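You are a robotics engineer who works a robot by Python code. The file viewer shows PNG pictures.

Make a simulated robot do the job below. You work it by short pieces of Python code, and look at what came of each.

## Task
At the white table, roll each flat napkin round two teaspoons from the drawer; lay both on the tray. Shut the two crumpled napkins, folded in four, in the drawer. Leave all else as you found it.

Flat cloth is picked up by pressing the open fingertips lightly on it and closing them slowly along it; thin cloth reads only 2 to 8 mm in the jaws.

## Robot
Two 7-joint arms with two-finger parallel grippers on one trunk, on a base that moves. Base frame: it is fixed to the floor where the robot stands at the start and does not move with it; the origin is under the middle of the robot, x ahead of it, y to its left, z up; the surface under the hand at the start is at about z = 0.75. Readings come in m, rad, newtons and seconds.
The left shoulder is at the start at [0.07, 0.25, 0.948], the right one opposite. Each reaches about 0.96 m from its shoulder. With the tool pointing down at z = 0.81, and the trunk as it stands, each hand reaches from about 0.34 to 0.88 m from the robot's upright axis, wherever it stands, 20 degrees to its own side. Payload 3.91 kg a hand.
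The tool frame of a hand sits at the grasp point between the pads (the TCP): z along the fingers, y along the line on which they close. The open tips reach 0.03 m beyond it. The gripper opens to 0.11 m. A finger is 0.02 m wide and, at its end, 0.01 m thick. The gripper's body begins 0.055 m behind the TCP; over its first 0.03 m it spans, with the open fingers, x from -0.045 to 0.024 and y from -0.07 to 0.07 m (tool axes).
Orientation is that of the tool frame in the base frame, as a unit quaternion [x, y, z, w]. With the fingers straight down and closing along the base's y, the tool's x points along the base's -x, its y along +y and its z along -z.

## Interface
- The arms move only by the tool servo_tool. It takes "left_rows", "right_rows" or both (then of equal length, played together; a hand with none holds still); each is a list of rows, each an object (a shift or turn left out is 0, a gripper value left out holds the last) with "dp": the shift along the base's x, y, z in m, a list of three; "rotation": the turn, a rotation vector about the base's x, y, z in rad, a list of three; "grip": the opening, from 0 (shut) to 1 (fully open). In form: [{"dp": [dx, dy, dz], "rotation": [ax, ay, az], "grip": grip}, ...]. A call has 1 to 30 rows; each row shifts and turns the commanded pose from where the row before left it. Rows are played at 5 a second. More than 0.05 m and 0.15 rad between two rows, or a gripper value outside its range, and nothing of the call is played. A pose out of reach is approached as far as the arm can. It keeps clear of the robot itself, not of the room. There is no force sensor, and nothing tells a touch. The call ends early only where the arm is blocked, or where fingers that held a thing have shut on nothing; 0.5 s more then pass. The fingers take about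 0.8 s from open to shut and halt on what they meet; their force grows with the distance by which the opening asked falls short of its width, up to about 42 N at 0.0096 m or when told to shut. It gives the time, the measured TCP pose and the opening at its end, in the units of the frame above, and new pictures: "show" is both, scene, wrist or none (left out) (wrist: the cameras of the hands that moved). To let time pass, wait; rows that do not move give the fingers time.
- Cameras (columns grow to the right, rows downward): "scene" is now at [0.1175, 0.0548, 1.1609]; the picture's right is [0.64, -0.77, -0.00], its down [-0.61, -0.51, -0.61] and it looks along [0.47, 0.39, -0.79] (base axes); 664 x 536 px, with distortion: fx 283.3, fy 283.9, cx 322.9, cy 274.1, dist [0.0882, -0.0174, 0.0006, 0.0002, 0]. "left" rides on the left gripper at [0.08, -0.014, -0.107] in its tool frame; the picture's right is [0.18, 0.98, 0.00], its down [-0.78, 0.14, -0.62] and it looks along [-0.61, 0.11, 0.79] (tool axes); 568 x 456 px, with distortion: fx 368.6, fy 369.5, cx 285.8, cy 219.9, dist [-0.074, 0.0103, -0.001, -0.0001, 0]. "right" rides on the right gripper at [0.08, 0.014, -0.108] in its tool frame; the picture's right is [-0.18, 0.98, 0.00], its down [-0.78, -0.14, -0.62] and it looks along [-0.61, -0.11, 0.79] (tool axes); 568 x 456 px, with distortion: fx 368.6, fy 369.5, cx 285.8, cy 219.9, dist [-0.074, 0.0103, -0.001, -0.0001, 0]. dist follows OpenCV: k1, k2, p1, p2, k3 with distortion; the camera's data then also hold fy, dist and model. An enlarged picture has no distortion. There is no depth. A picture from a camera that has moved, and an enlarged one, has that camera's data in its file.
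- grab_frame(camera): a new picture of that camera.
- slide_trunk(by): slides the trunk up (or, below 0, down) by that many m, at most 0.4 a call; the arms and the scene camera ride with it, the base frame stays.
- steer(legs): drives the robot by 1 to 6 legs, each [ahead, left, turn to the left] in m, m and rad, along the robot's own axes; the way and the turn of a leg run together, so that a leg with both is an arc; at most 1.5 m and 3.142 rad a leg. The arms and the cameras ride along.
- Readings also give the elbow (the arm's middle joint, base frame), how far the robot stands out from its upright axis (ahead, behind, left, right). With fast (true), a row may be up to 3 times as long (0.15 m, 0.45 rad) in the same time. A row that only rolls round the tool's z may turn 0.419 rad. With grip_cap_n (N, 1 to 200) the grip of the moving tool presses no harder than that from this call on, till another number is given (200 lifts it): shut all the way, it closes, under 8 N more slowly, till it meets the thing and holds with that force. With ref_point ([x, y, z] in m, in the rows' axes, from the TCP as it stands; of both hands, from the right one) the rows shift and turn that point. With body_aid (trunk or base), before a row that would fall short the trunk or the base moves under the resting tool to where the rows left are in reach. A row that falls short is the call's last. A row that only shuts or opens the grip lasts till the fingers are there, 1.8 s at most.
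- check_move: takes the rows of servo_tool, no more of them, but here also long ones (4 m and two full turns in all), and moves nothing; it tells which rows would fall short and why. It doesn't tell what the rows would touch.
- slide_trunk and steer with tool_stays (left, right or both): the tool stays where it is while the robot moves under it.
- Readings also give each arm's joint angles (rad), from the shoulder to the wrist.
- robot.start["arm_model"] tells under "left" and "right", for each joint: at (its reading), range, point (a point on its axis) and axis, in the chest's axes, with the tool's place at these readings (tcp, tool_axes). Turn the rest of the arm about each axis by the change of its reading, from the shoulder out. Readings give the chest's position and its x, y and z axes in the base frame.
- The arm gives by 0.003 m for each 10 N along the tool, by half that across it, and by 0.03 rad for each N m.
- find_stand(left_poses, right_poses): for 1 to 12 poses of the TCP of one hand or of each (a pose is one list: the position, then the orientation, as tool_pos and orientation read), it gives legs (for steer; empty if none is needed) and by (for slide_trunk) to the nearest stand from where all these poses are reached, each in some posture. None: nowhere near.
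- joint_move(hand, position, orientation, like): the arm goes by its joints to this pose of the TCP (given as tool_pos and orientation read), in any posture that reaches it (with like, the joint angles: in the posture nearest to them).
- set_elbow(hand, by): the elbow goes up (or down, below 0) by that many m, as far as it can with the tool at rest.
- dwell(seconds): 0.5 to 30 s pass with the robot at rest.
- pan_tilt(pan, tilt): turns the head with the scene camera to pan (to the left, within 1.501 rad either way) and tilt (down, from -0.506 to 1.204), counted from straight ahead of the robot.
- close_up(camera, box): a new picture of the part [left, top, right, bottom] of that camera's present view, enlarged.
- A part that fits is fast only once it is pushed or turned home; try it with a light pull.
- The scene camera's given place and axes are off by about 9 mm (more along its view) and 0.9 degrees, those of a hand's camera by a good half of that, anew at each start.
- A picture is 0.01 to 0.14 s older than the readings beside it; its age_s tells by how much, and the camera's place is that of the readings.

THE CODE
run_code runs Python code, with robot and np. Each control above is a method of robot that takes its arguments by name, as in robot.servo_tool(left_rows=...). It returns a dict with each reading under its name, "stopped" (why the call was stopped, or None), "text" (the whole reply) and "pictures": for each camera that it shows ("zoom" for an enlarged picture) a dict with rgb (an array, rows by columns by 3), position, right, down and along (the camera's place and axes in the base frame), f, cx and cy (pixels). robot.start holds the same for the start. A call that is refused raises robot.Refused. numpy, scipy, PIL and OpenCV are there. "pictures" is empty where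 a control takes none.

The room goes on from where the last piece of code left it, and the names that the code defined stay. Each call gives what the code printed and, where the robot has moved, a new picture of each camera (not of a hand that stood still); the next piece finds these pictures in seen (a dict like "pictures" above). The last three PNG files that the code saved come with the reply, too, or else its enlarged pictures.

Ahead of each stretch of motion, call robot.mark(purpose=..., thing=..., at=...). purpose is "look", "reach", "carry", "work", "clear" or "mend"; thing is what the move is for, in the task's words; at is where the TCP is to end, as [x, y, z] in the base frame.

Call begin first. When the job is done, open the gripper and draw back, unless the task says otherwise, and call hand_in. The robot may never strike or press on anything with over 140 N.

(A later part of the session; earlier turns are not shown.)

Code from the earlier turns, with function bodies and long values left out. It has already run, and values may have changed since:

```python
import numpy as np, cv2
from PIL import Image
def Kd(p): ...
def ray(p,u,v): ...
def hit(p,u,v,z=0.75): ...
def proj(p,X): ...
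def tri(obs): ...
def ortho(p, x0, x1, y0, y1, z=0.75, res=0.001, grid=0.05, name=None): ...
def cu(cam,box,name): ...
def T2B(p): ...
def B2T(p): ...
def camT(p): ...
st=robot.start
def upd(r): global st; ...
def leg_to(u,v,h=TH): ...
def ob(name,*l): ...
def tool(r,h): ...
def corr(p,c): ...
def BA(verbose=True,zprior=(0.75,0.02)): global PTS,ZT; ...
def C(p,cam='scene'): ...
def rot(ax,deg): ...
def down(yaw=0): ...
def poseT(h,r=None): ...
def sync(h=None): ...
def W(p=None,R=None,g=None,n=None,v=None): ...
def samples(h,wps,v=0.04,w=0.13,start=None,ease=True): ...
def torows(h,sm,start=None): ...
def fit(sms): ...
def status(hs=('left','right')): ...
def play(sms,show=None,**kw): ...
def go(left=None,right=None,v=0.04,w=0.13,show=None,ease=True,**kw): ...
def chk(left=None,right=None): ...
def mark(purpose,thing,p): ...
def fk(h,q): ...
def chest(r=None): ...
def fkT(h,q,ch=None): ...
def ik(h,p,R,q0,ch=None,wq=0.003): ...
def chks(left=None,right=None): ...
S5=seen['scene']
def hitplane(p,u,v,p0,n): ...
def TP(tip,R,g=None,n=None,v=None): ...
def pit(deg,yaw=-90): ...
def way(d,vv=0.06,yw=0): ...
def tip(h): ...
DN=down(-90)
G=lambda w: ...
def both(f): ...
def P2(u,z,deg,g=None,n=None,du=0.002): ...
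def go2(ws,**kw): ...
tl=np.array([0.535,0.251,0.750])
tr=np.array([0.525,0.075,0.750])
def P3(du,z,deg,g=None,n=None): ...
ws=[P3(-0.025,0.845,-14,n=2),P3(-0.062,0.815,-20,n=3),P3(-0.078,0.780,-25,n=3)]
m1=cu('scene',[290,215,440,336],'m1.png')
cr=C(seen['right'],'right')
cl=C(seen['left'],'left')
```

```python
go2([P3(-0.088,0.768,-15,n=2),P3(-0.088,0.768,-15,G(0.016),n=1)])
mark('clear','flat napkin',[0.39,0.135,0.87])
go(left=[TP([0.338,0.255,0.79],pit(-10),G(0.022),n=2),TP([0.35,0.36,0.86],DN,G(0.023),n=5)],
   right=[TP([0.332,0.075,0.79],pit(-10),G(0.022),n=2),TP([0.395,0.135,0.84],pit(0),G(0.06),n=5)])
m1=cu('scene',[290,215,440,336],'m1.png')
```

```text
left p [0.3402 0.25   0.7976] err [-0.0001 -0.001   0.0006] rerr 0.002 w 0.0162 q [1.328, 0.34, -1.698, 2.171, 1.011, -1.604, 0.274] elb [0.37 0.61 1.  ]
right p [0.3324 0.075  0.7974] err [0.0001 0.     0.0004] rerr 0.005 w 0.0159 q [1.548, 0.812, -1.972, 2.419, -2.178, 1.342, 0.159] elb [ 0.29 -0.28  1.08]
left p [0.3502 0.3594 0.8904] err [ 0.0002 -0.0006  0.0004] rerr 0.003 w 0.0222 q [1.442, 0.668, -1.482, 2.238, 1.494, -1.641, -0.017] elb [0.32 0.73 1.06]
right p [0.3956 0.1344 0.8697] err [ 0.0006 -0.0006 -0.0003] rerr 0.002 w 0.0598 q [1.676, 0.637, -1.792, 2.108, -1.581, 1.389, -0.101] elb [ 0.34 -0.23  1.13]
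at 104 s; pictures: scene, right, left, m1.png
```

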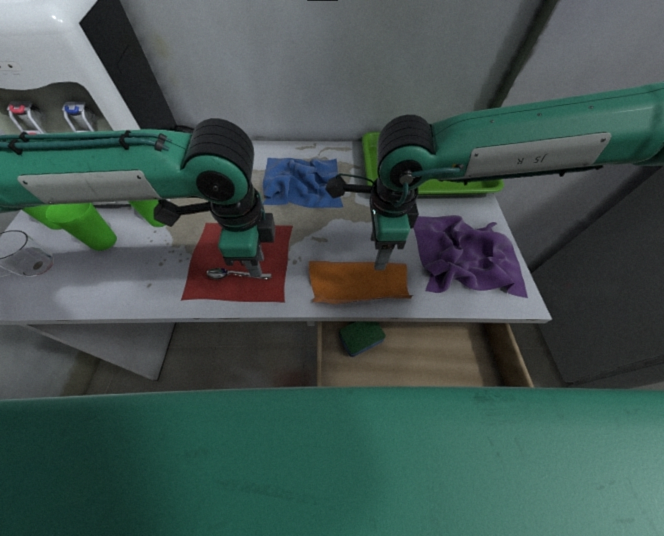

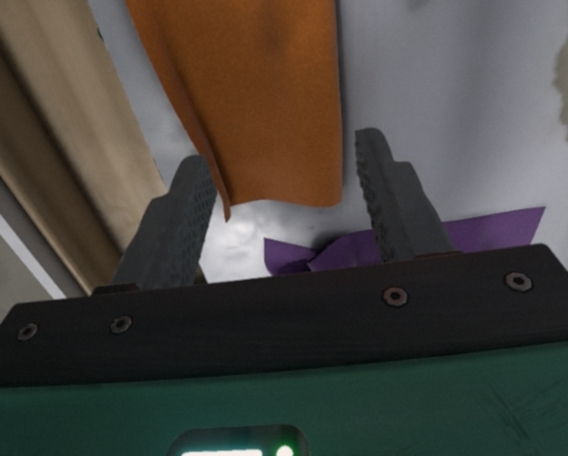

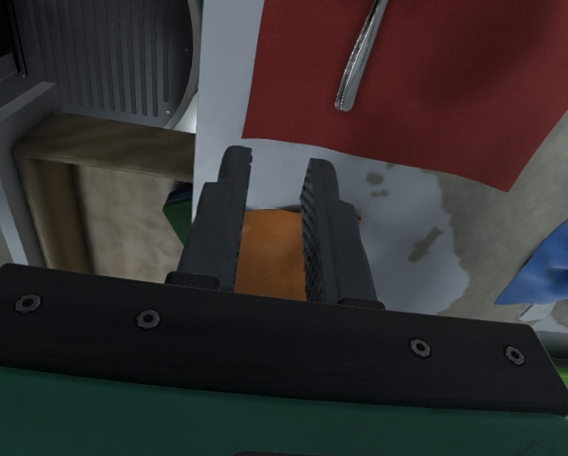

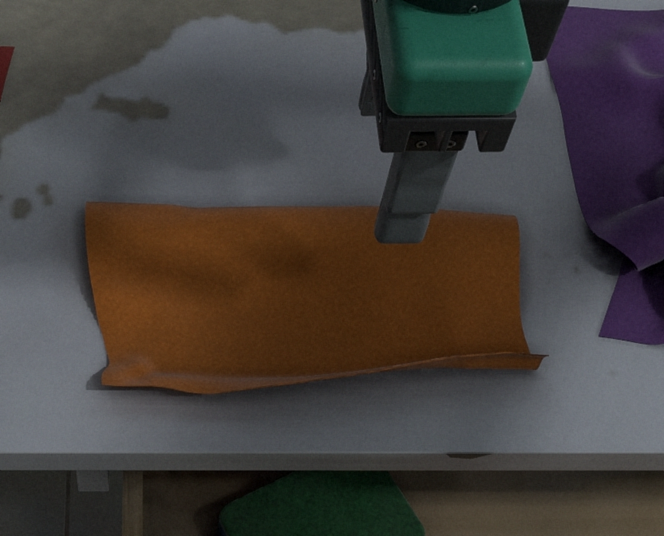

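```python
cr=C(seen['right'],'right');cl=C(seen['left'],'left')
print('R far',hit(cr,341,200,.762),hit(cr,339,100,.762),hit(cr,335,0,.762),'near',hit(cr,228,208,.755),hit(cr,140,40,.755))
ortho(C(m1),0.28,0.5,0.02,0.3,z=0.762,res=0.0004,name='k3.png');
m2=cu('right',[160,60,400,253],'m2.png')
```

```text
R far [0.4199 0.0585 0.762 ] [0.4247 0.1301 0.762 ] [0.4275 0.1828 0.762 ] near [0.3369 0.0595 0.755 ] [0.3178 0.1813 0.755 ]
at 104 s; pictures: k3.png, m2.png
```

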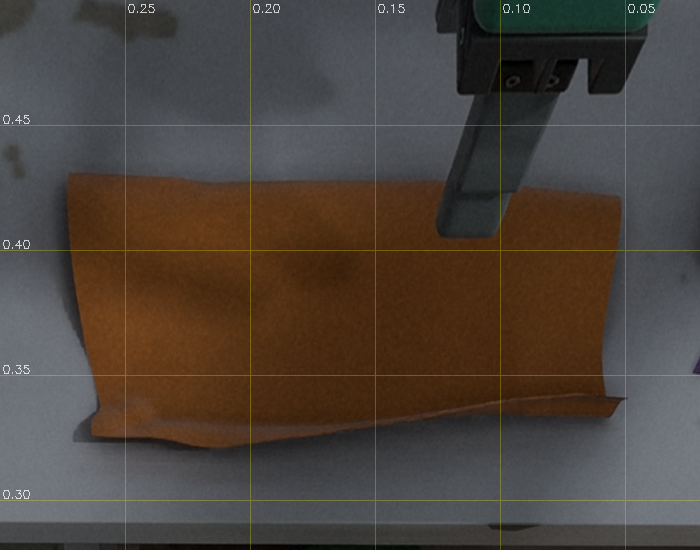

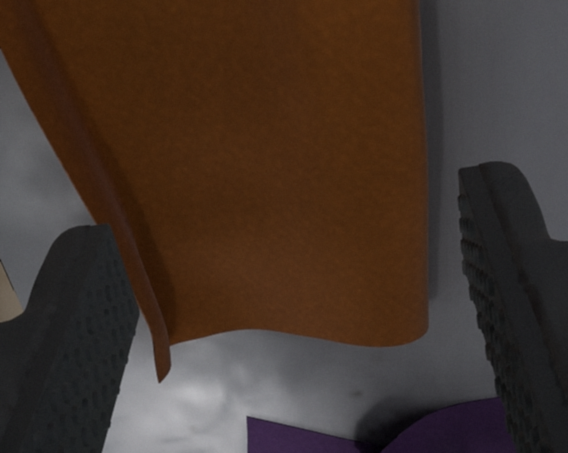

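```python
tg=np.array([0.407,0.156,0.7545])
mark('reach','napkin roll',tg+[0,0,0.03])
go(right=[TP(tg+[0,0,0.03],DN,G(0.053),n=2),TP(tg,DN,n=3)])
mark('work','napkin roll',[0.45,0.156,0.86])
go(right=[W(g=G(0.042),n=1),W(g=G(0.032),n=1),W(g=G(0.022),n=1),W(g=0.0,n=1)],grip_cap_n=14,ease=False)
m1=cu('scene',[290,215,440,336],'m1.png')
```

```text
right p [0.4067 0.156  0.7839] err [-0.0003 -0.     -0.0006] rerr 0.005 w 0.0526 q [1.548, 0.55, -1.881, 2.004, -1.728, 1.285, -0.084] elb [ 0.35 -0.2   1.08]
right p [0.4073 0.1561 0.7843] err [ 0.0003  0.0001 -0.0002] rerr 0.002 w 0.0085 q [1.548, 0.55, -1.88, 2.002, -1.73, 1.288, -0.086] elb [ 0.36 -0.2   1.08]
at 110 s; pictures: scene, right, m1.png
```

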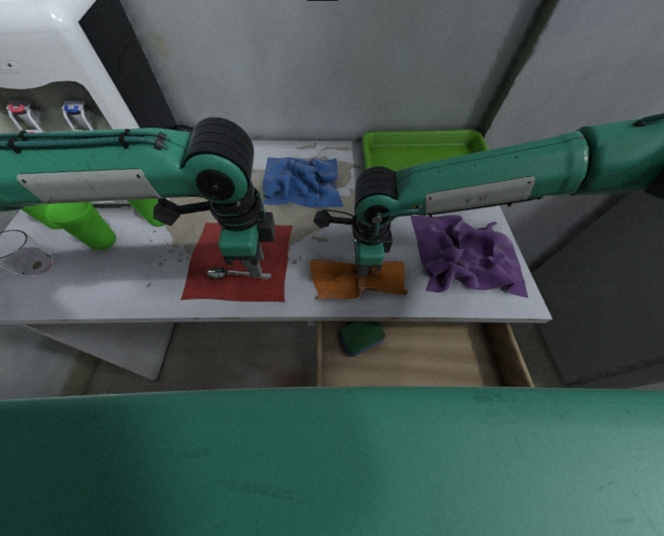

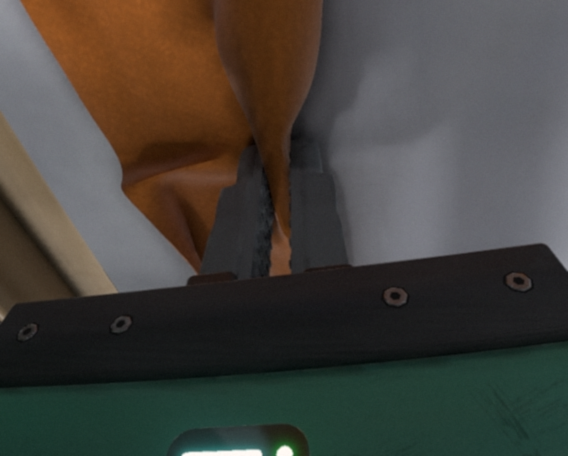

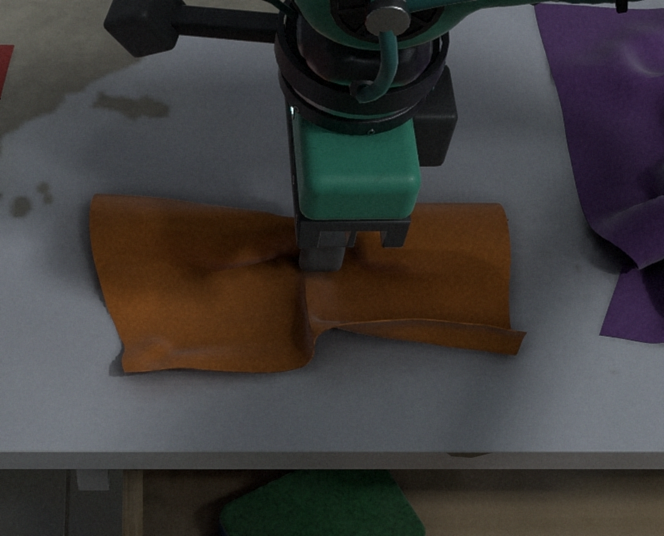

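```python
go(right=[TP([0.42,0.156,0.79],pit(-5),n=3),TP([0.47,0.156,0.825],pit(-25),n=4)],show='both')
m1=cu('scene',[290,185,440,306],'m1.png')
Lx=robot.grab_frame(camera='left')['pictures']['left'];Image.fromarray(Lx['rgb']).save('lx.png')
```

```text
right p [0.4575 0.1557 0.8519] err [ 0.0001 -0.0003 -0.0003] rerr 0.002 w 0.0085 q [1.66, 0.562, -1.888, 2.121, -2.103, 1.323, 0.112] elb [ 0.35 -0.2   1.13]
at 114 s; pictures: scene, right, m1.png, lx.png
```

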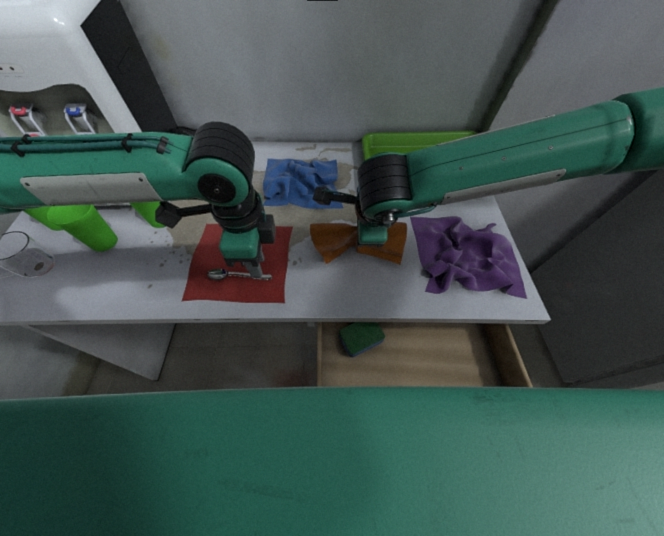

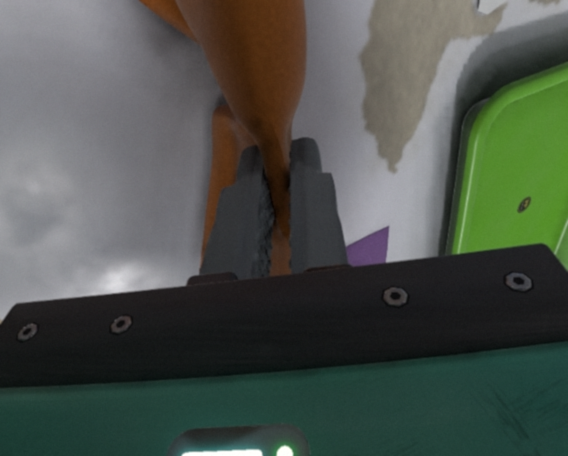

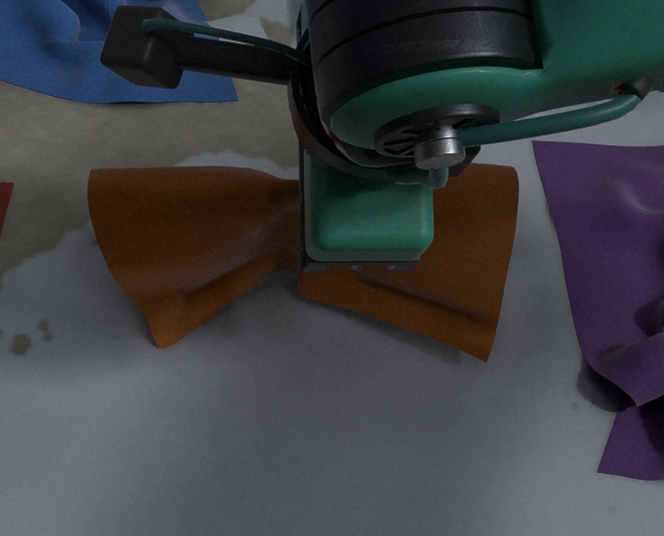

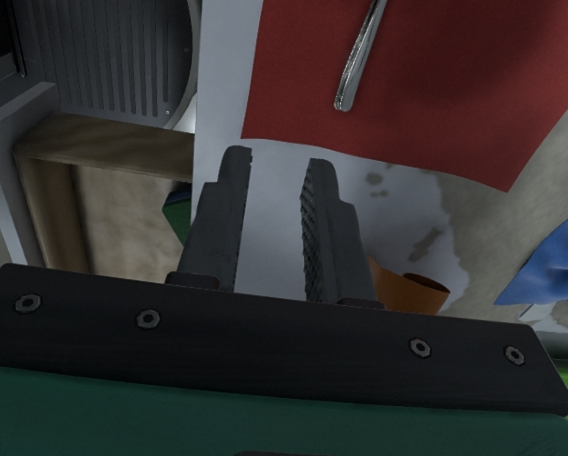

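```python
cm=C(m1)
for nm,uv in (('Lcorner',(162,348)),('Rcorner',(487,361)),('mid',(302,296)),('Lfar',(90,175)),('Rfar',(518,172))):
    print(nm,[hit(cm,*uv,z).round(3) for z in (0.78,0.80,0.82,0.84)])
m3=cu('left',[340,230,470,334],'m3.png')
m2=cu('right',[100,0,400,240],'m2.png')
```

```text
Lcorner [array([0.412, 0.234, 0.78 ]), array([0.399, 0.234, 0.8  ]), array([0.385, 0.235, 0.82 ]), array([0.372, 0.235, 0.84 ])]
Rcorner [array([0.404, 0.073, 0.78 ]), array([0.391, 0.08 , 0.8  ]), array([0.378, 0.086, 0.82 ]), array([0.364, 0.093, 0.84 ])]
mid [array([0.444, 0.162, 0.78 ]), array([0.429, 0.165, 0.8  ]), array([0.415, 0.168, 0.82 ]), array([0.4  , 0.172, 0.84 ])]
Lfar [array([0.526, 0.272, 0.78 ]), array([0.508, 0.271, 0.8  ]), array([0.49, 0.27, 0.82]), array([0.472, 0.269, 0.84 ])]
Rfar [array([0.527, 0.038, 0.78 ]), array([0.509, 0.046, 0.8  ]), array([0.492, 0.054, 0.82 ]), array([0.474, 0.062, 0.84 ])]
at 115 s; pictures: m3.png, m2.png
```

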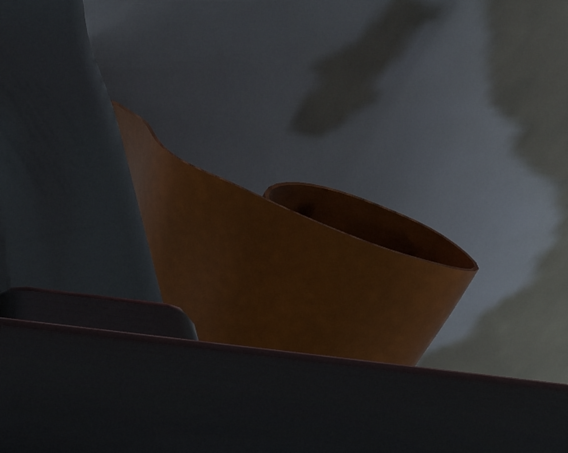

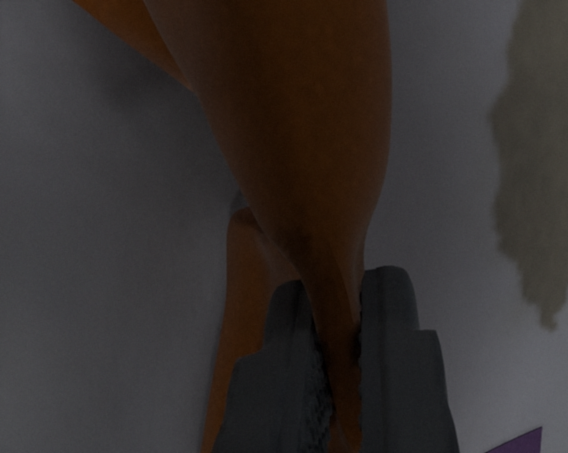

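```python
vv=0.156
for dg in (-68,-60):
    print(chks(right=[TP([0.57,vv,0.835],pit(dg)),TP([0.56,vv,0.812],pit(dg)),TP([0.525,vv,0.803],pit(dg)),TP([0.495,vv,0.785],pit(dg+8)),TP([0.475,vv,0.77],pit(-40)),TP([0.46,vv,0.757],pit(0))]))
```

```text
every row is in reach
every row is in reach
at 115 s; pictures: scene
```

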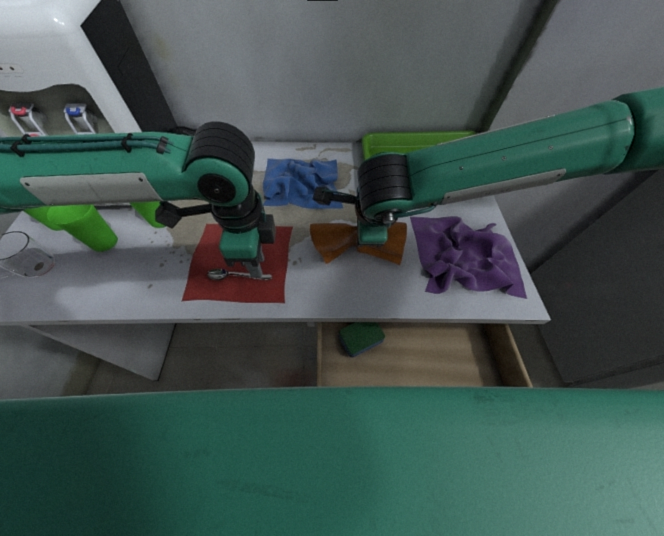

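```python
mark('work','napkin roll',[0.53,vv,0.83])
go(right=[TP([0.555,vv,0.838],pit(-68),n=6),TP([0.553,vv,0.816],pit(-68),n=2)])
m1=cu('scene',[290,175,440,296],'m1.png')
m3=cu('left',[340,200,560,377],'m3.png')
```

```text
right p [0.5258 0.1564 0.827 ] err [ 0.0006  0.0004 -0.0002] rerr 0.004 w 0.0084 q [1.888, 0.141, -2.559, 2.068, -2.864, 1.41, 0.986] elb [ 0.38 -0.05  1.21]
at 117 s; pictures: scene, right, m1.png, m3.png
```

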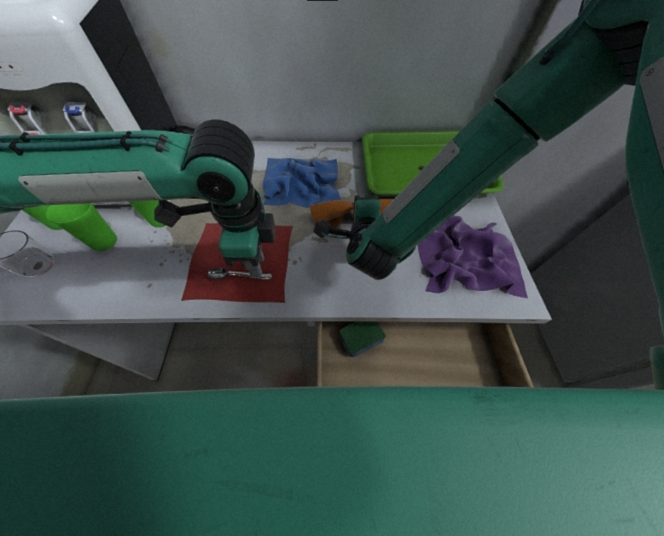

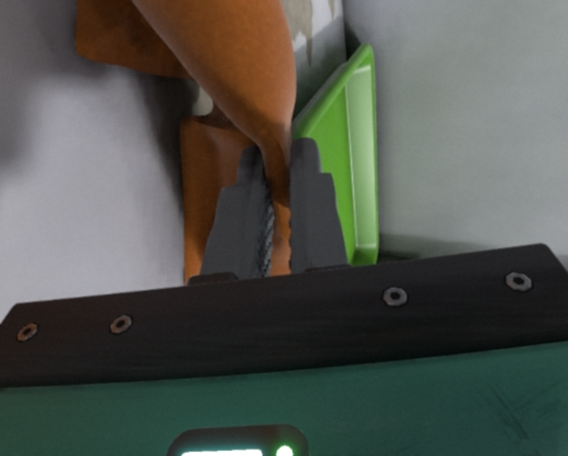

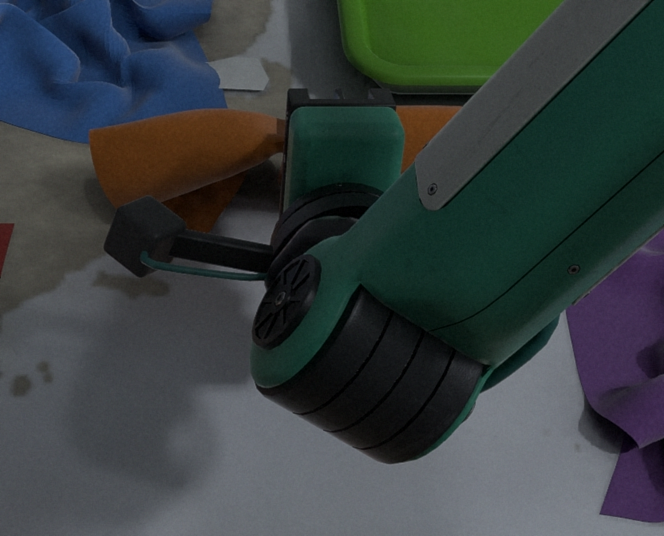

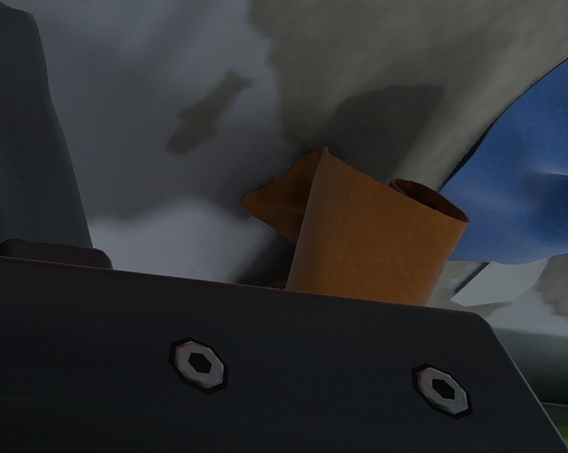

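```python
cl=C(m3,'left');cr=C(seen['right'],'right');cm=C(m1)
print('corner',hit(cl,242,201,.753),tri([(cl,242,201),(cr,75,54)]))
print('kink',[hit(cl,326,148,z) for z in (0.77,0.79,0.81)])
print('far fold',tri([(cl,469,222),(cm,90,131)]))
print('edge mid',hit(cr,182,120,.753),hit(cr,185,280,.753), hit(cr,182,120,.765))
m2=cu('right',[40,0,340,240],'m2.png')
```

```text
corner [0.5325 0.214  0.753 ] (array([0.5305, 0.2144, 0.7523]), [0.002, 0.002])
kink [array([0.5356, 0.261 , 0.77  ]), array([0.5181, 0.2775, 0.79  ]), array([0.5006, 0.294 , 0.81  ])]
far fold (array([0.561 , 0.2715, 0.808 ]), [0.0001, 0.0001])
edge mid [0.5685 0.1698 0.753 ] [0.5281 0.0962 0.753 ] [0.5557 0.1757 0.765 ]
at 117 s; pictures: m2.png
```

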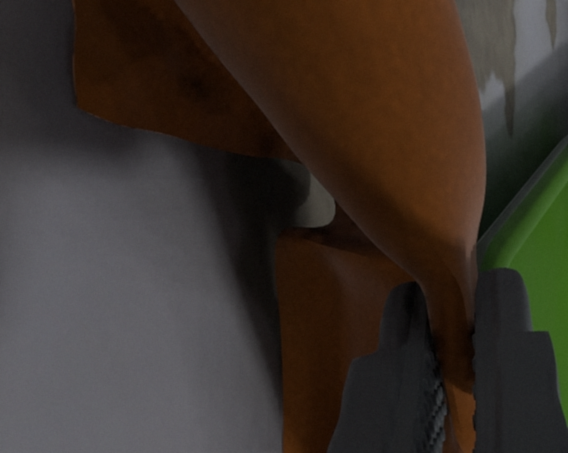

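```python
mark('work','napkin roll',[0.465,vv,0.79])
go(right=[TP([0.53,vv,0.803],pit(-66),n=3),TP([0.50,vv,0.785],pit(-57),n=3),TP([0.478,vv,0.772],pit(-38),n=3),TP([0.465,vv,0.760],pit(-8),n=4)])
m1=cu('scene',[290,195,440,316],'m1.png')
m3=cu('left',[300,200,520,377],'m3.png')
```

```text
right p [0.4616 0.1555 0.789 ] err [ 0.0008 -0.0005 -0.0007] rerr 0.007 w 0.0084 q [1.796, 0.436, -2.169, 1.925, -1.702, 1.012, -0.061] elb [ 0.37 -0.16  1.17]
at 120 s; pictures: scene, right, m1.png, m3.png
```

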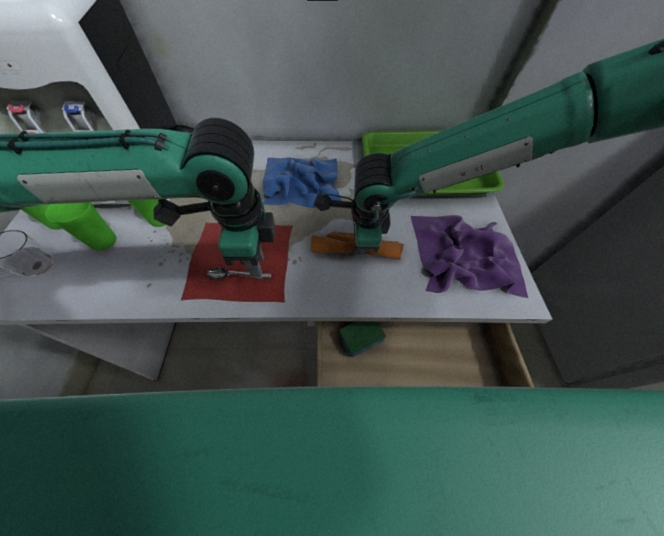

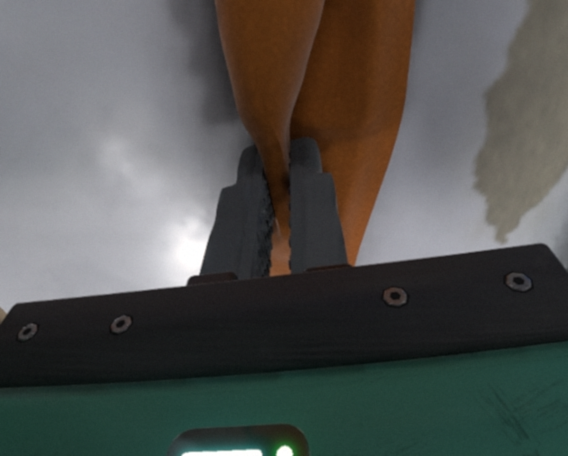

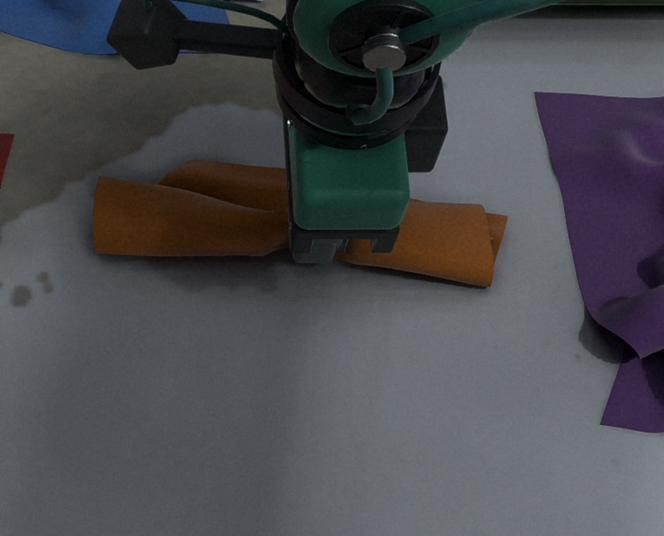

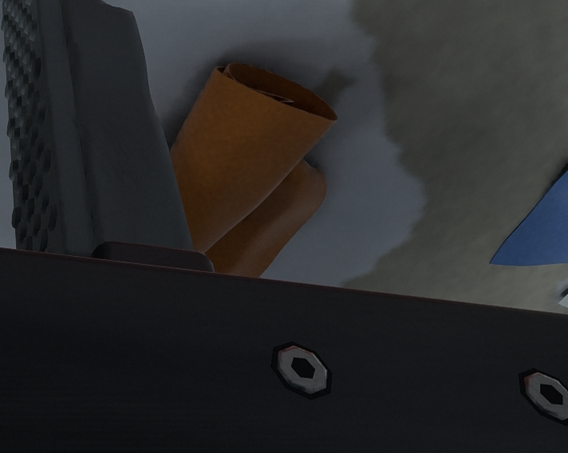

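```python
cr=C(seen['right'],'right')
print('tail edge',hit(cr,404,110,.757),hit(cr,385,180,.757),hit(cr,357,255,.757),hit(cr,415,10,.757))
mark('work','napkin roll',[0.475,vv,0.788])
go(right=[TP([0.466,vv,0.756],pit(0),n=2),TP([0.470,vv,0.758],pit(0),G(0.03),n=1),TP([0.478,vv,0.760],pit(0),G(0.066),n=2)],ease=False)
m1=cu('scene',[290,195,440,316],'m1.png')
m3=cu('left',[300,200,520,377],'m3.png')
```

```text
tail edge [0.5169 0.1686 0.757 ] [0.5084 0.1369 0.757 ] [0.4928 0.0942 0.757 ] [0.5208 0.2052 0.757 ]
right p [0.4786 0.1559 0.7888] err [ 0.0006 -0.0001 -0.0012] rerr 0.003 w 0.066 q [1.759, 0.428, -2.124, 1.791, -1.496, 1.073, -0.267] elb [ 0.37 -0.15  1.16]
at 121 s; pictures: scene, right, m1.png, m3.png
```

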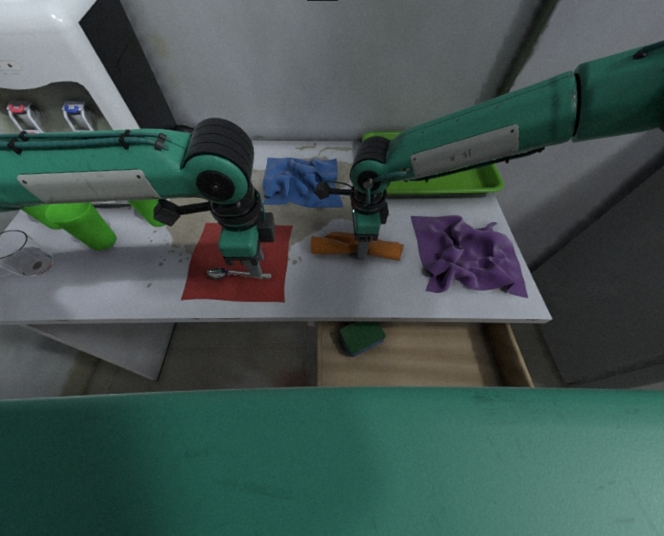

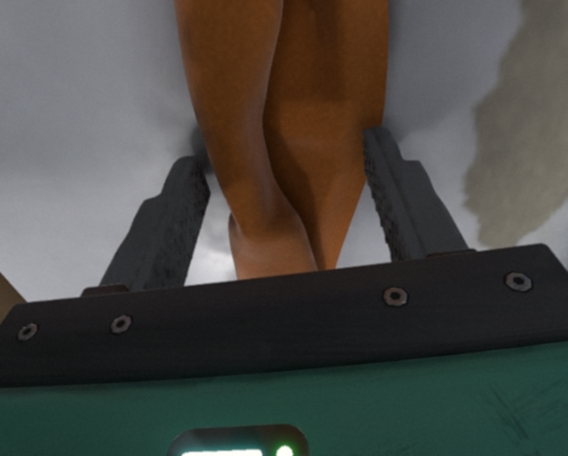

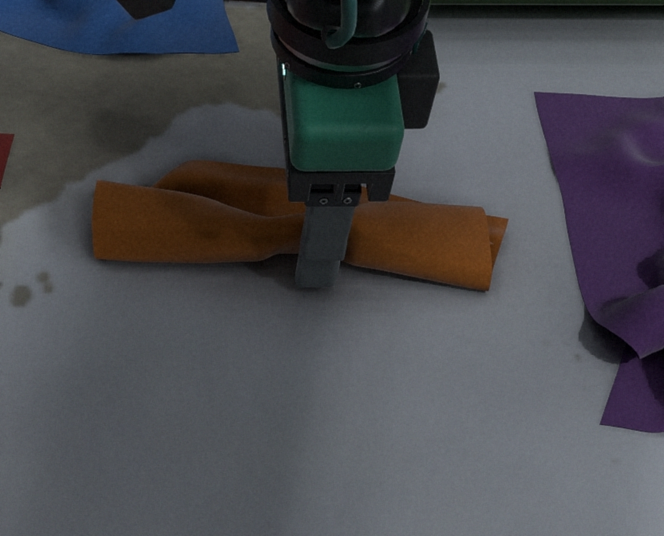

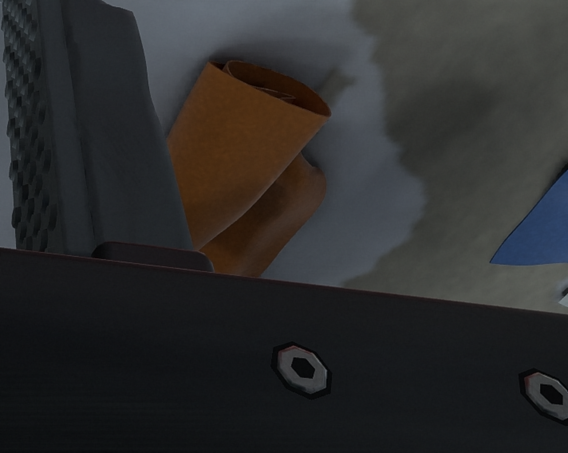

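```python
RG=down(-94)
tg=np.array([0.487,0.166,0.7515])
mark('reach','napkin roll',tg+[0,0,0.03])
go(right=[TP(tg+[0,-0.003,0.012],RG,G(0.082),n=2),TP(tg,RG,n=2)])
mark('work','napkin roll',tg+[-0.01,0,0.03])
go(right=[TP(tg+[-0.002,0,0],RG,G(0.068),n=1),TP(tg+[-0.005,0,0],RG,G(0.054),n=1),TP(tg+[-0.008,0,0],RG,G(0.04),n=1),TP(tg+[-0.01,0,0.0005],RG,G(0.026),n=1),W(g=0.0,n=1)],grip_cap_n=14,ease=False)
m1=cu('scene',[290,195,440,316],'m1.png')
m3=cu('left',[300,200,520,377],'m3.png')
```

```text
right p [0.4872 0.167  0.7809] err [ 0.0002  0.001  -0.0006] rerr 0.006 w 0.082 q [1.749, 0.389, -2.133, 1.744, -1.478, 1.059, -0.209] elb [ 0.38 -0.14  1.15]
right p [0.4778 0.1664 0.7818] err [ 0.0008  0.0004 -0.0002] rerr 0.004 w 0.0097 q [1.752, 0.394, -2.135, 1.773, -1.491, 1.061, -0.182] elb [ 0.37 -0.14  1.16]
at 128 s; pictures: scene, right, m1.png, m3.png
```

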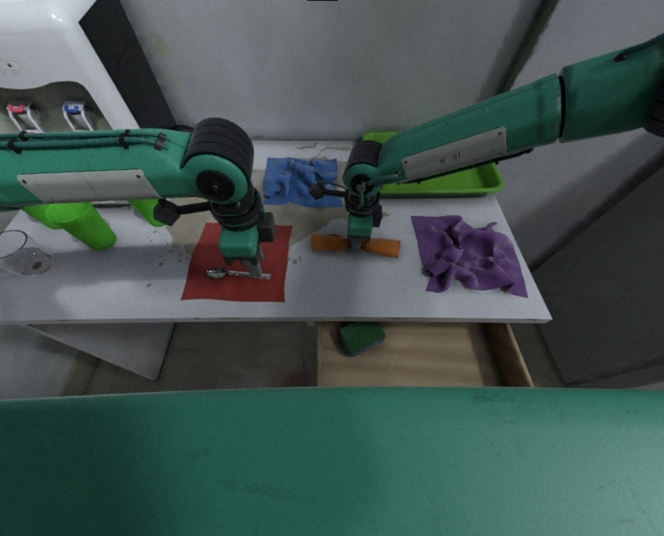

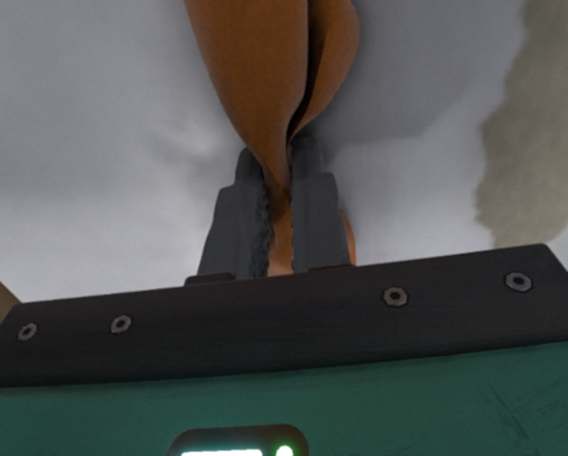

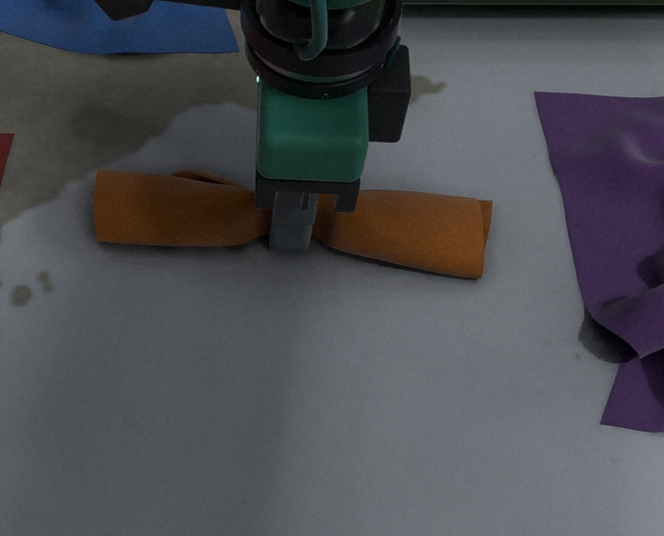

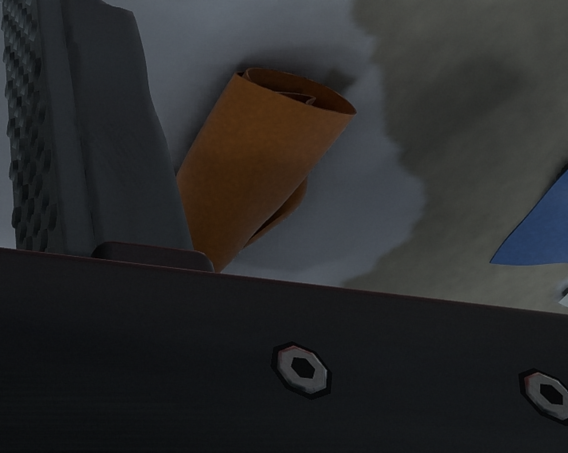

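```python
Sx=seen['scene']
t1=cu('scene',[350,100,515,233],'t1.png')
print(hit(C(Sx),421.5,168.5,0.755))
for uu,dg in ((0.79,-15),(0.79,-22),(0.77,-12)):
    print(chks(right=[TP([0.52,0.14,0.84],pit(-5)),TP([uu,-0.045,0.83],pit(dg)),TP([uu,-0.045,0.76],pit(dg))]))
ortho(C(S5),0.58,0.95,-0.3,0.2,z=0.755,res=0.0007,name='t2.png');
```

```text
[ 0.7534 -0.0443  0.755 ]
every row is in reach
every row is in reach
every row is in reach
at 128 s; pictures: scene, t1.png, t2.png
```

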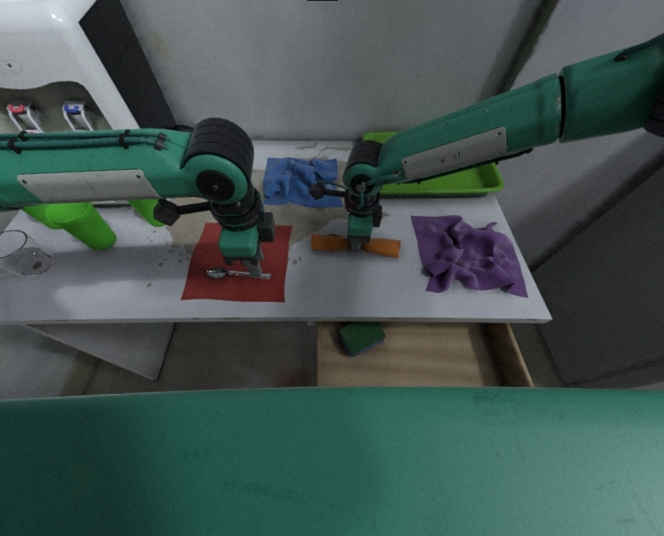

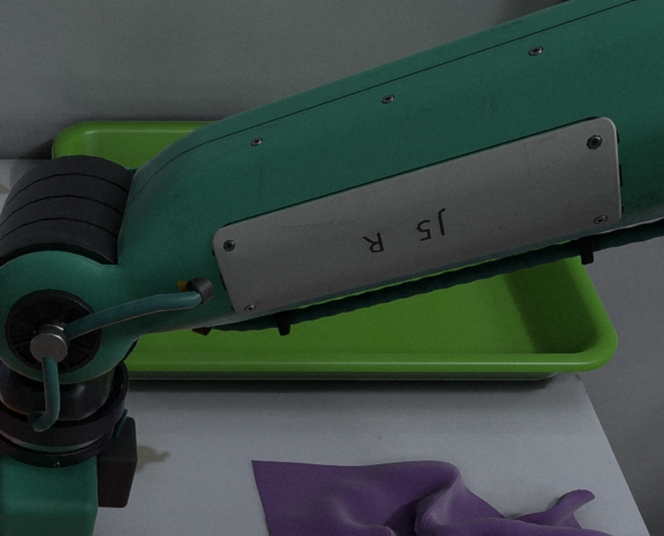

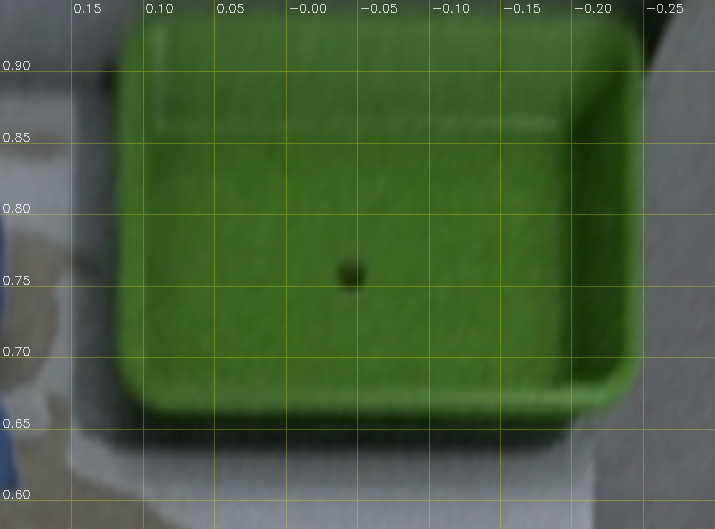

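```python
tp=np.array([0.785,-0.05,0.7585])
mark('carry','napkin roll',tp+[-0.006,0,0.03])
go(right=[TP([0.495,0.155,0.82],down(-93),n=3),TP([0.64,0.04,0.845],pit(-6),n=5),TP(tp+[0.003,0,0.04],pit(-12),n=5),TP(tp,pit(-12),n=4)])
t1=cu('scene',[350,100,515,233],'t1.png')
```

```text
right p [ 0.7793 -0.0503  0.7874] err [ 0.0006 -0.0003 -0.0004] rerr 0.007 w 0.0097 q [1.524, 0.346, -1.965, 0.627, -1.318, 1.094, -1.297] elb [ 0.38 -0.12  1.07]
at 132 s; pictures: scene, right, t1.png
```

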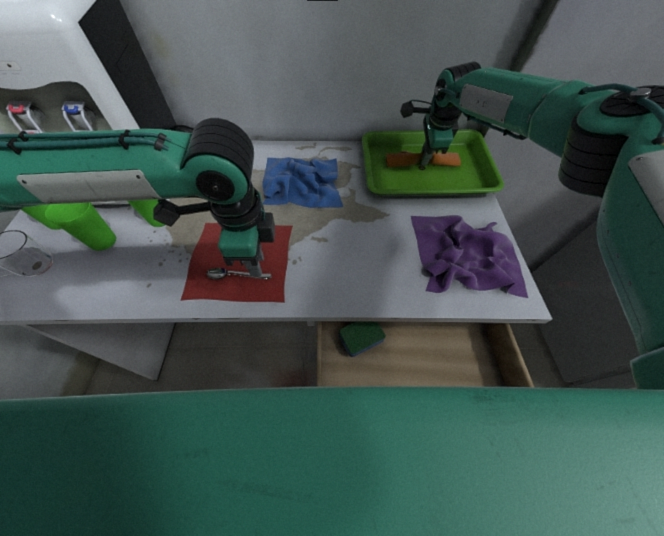

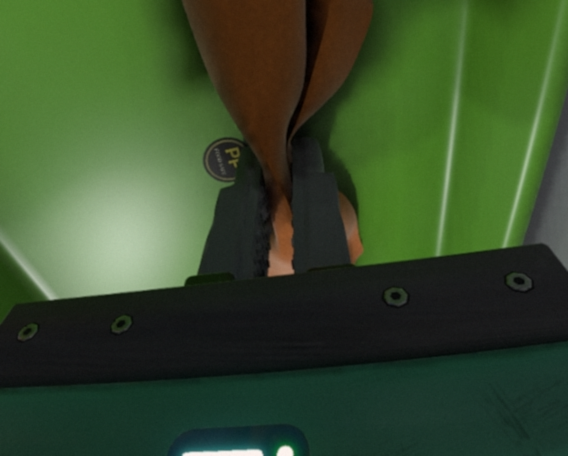

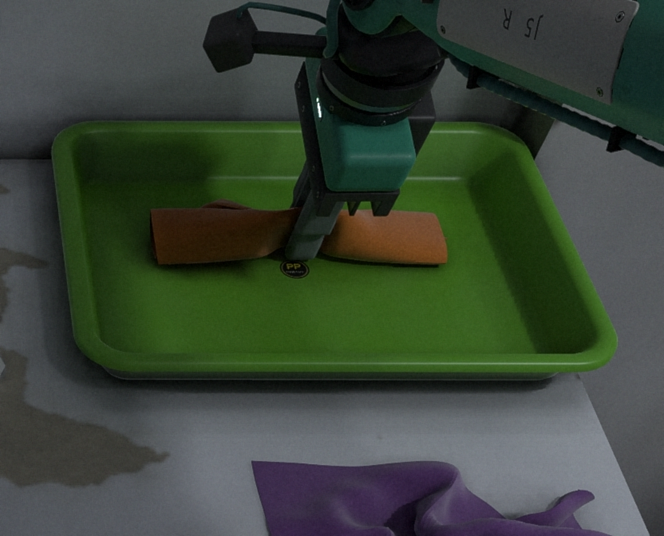

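```python
mark('clear','napkin roll',[0.36,0.17,0.89])
go(right=[TP(tp+[0,0,0.001],pit(-12),G(0.022),n=1),TP(tp+[0,0,0.005],pit(-12),G(0.04),n=1),TP(tp+[-0.012,0,0.06],pit(-12),n=3),TP([0.6,0.05,0.87],pit(-5),n=5),TP([0.36,0.17,0.86],DN,G(0.025),n=6)])
t1=cu('scene',[370,125,490,222],'t1.png')
k2=cu('scene',[160,205,310,326],'k2.png')
ortho(C(k2),0.3,0.58,0.29,0.58,z=0.753,res=0.0004,name='k3.png');
```

```text
right p [0.3589 0.1702 0.8906] err [-0.0011  0.0002  0.0006] rerr 0.006 w 0.0267 q [1.977, 0.468, -2.046, 2.175, -1.421, 1.145, 0.026] elb [ 0.34 -0.17  1.23]
at 136 s; pictures: scene, right, t1.png, k2.png, k3.png
```

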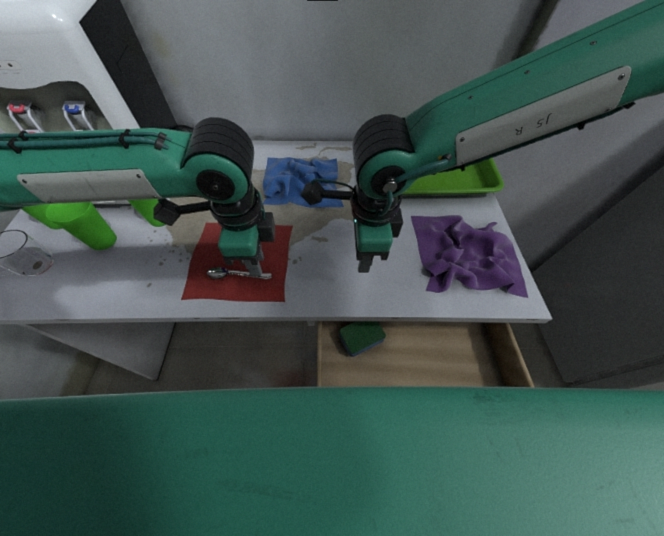

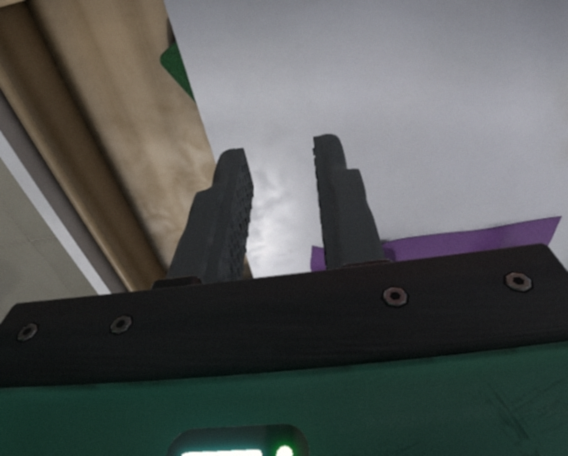

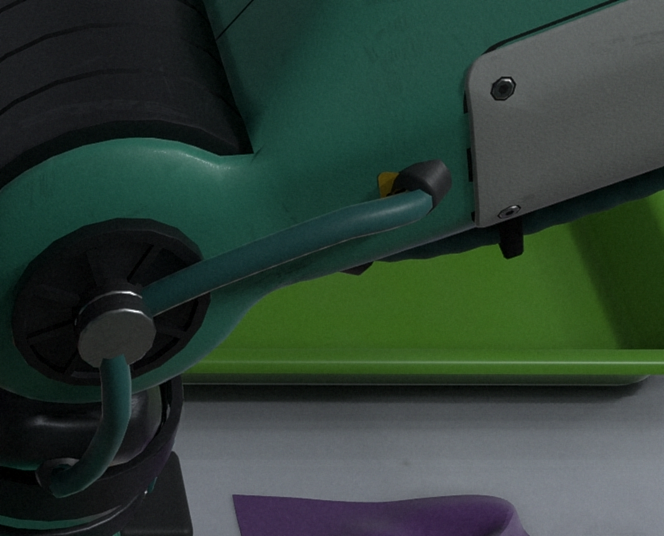

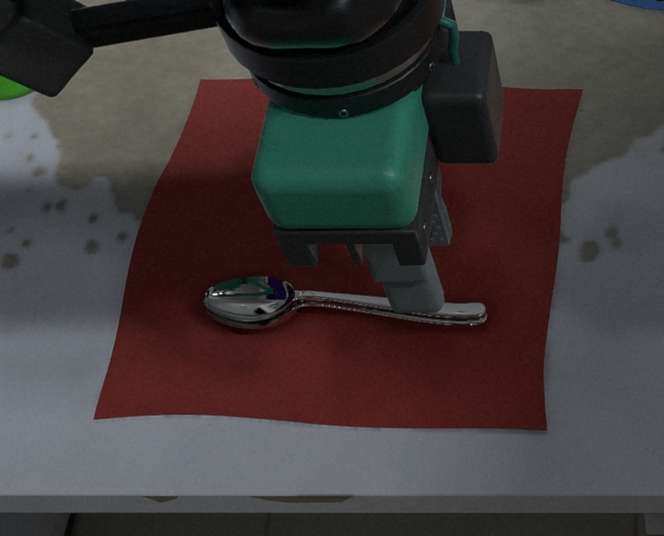

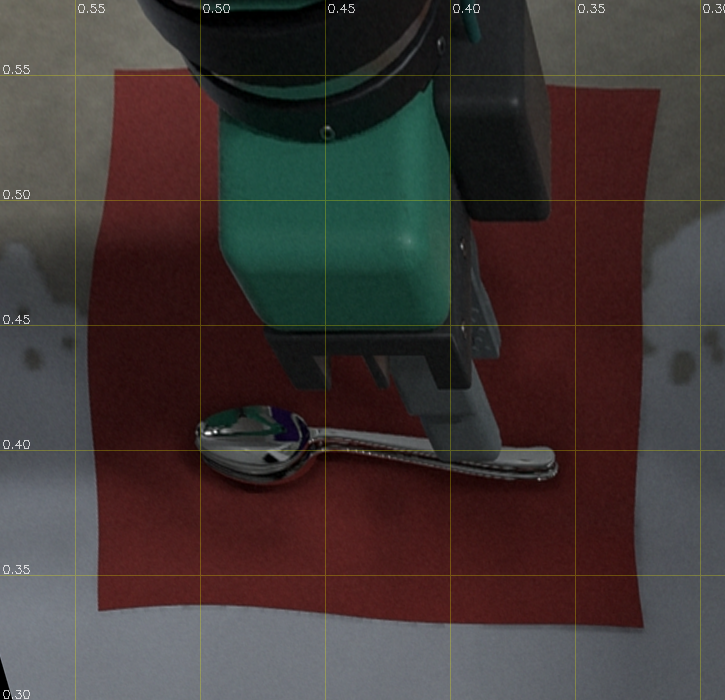

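```python
tl=np.array([0.353,0.521,0.750]);tr=np.array([0.3465,0.344,0.750])
mark('reach','flat napkin',tr+[0,0,0.03])
go(**both(lambda t:[TP(t+[0,-0.005,0.04],DN,G(0.025),n=6),TP(t,DN,n=4)]))
print(tip('left'),tip('right'))
```

```text
left p [0.3535 0.5214 0.7812] err [0.0005 0.0004 0.0012] rerr 0.005 w 0.0223 q [1.258, 1.108, -1.602, 2.234, 1.262, -1.41, -0.429] elb [0.18 0.84 1.04]
right p [0.345  0.3447 0.7814] err [-0.0015  0.0007  0.0014] rerr 0.001 w 0.0228 q [1.742, -0.03, -2.063, 1.824, -1.52, 1.049, 0.234] elb [0.4  0.03 1.16]
[0.3535 0.5213 0.7512] [0.345  0.3447 0.7514]
at 139 s; pictures: scene, right, left
```

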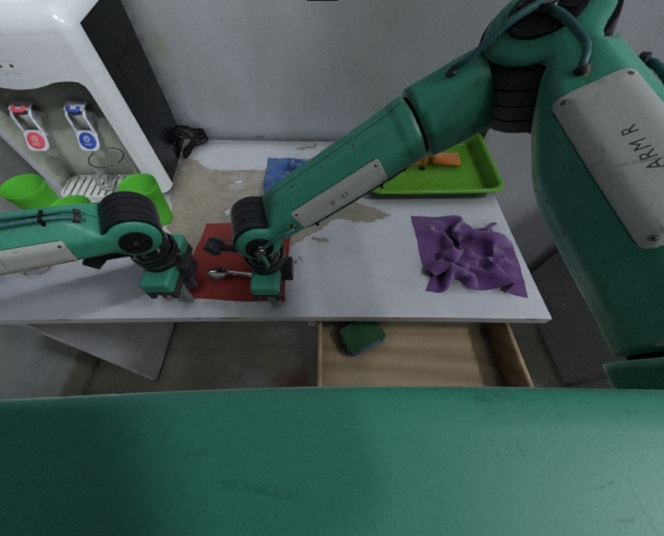

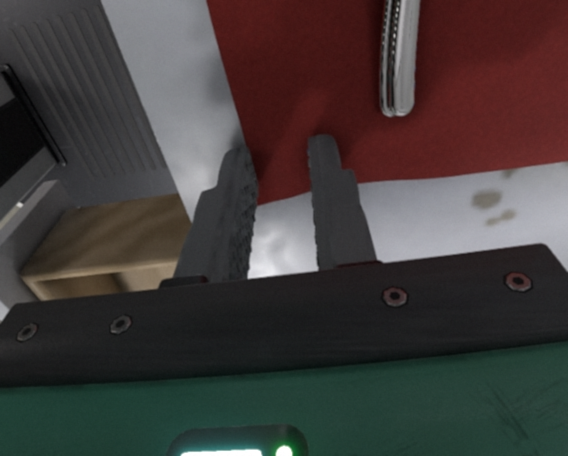

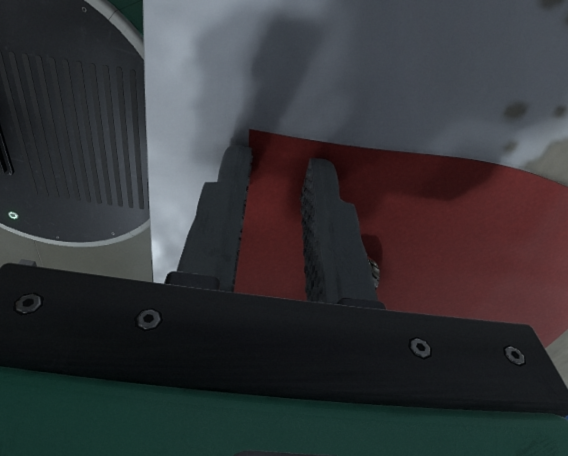

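```python
tl[2]=tr[2]=0.7496
mark('work','flat napkin',tr+[0.008,-0.11,0.036])
go(**both(lambda t:[TP(t+[0.001,0,0],DN,G(0.018),n=1),TP(t+[0.003,0,0],DN,G(0.013),n=1),TP(t+[0.006,0,0],DN,0.0,n=1),TP(t+[0.008,0,0],DN,0.0,n=2)]),grip_cap_n=20,ease=False)
if min(st['left_grip_width'],st['right_grip_width'])>0.0007:
    go(**both(lambda t:[TP(t+[0.008,-0.008,0.007],DN,n=2),TP(t+[0.008,-0.10,0.007],DN,n=5),TP(t+[0.008,-0.11,0.008],DN,n=2)]))
m1=cu('scene',[215,205,365,326],'m1.png')
```

```text
left p [0.3611 0.5211 0.7813] err [0.0001 0.0001 0.0017] rerr 0.007 w 0.0019 q [1.26, 1.1, -1.597, 2.213, 1.272, -1.407, -0.44] elb [0.19 0.84 1.04]
right p [0.3537 0.3452 0.7816] err [-0.0008  0.0012  0.002 ] rerr 0.006 w 0.0019 q [1.737, -0.023, -2.061, 1.803, -1.511, 1.051, 0.201] elb [0.4  0.02 1.16]
left p [0.3616 0.4111 0.7872] err [ 0.0006  0.0001 -0.0004] rerr 0.004 w 0.0018 q [1.257, 0.805, -1.576, 2.194, 1.257, -1.511, -0.176] elb [0.27 0.77 1.01]
right p [0.3535 0.2348 0.7877] err [-0.001   0.0008  0.0001] rerr 0.004 w 0.0019 q [1.805, 0.229, -2.147, 2.037, -1.592, 1.004, 0.182] elb [ 0.39 -0.08  1.18]
at 143 s; pictures: scene, right, left, m1.png
```

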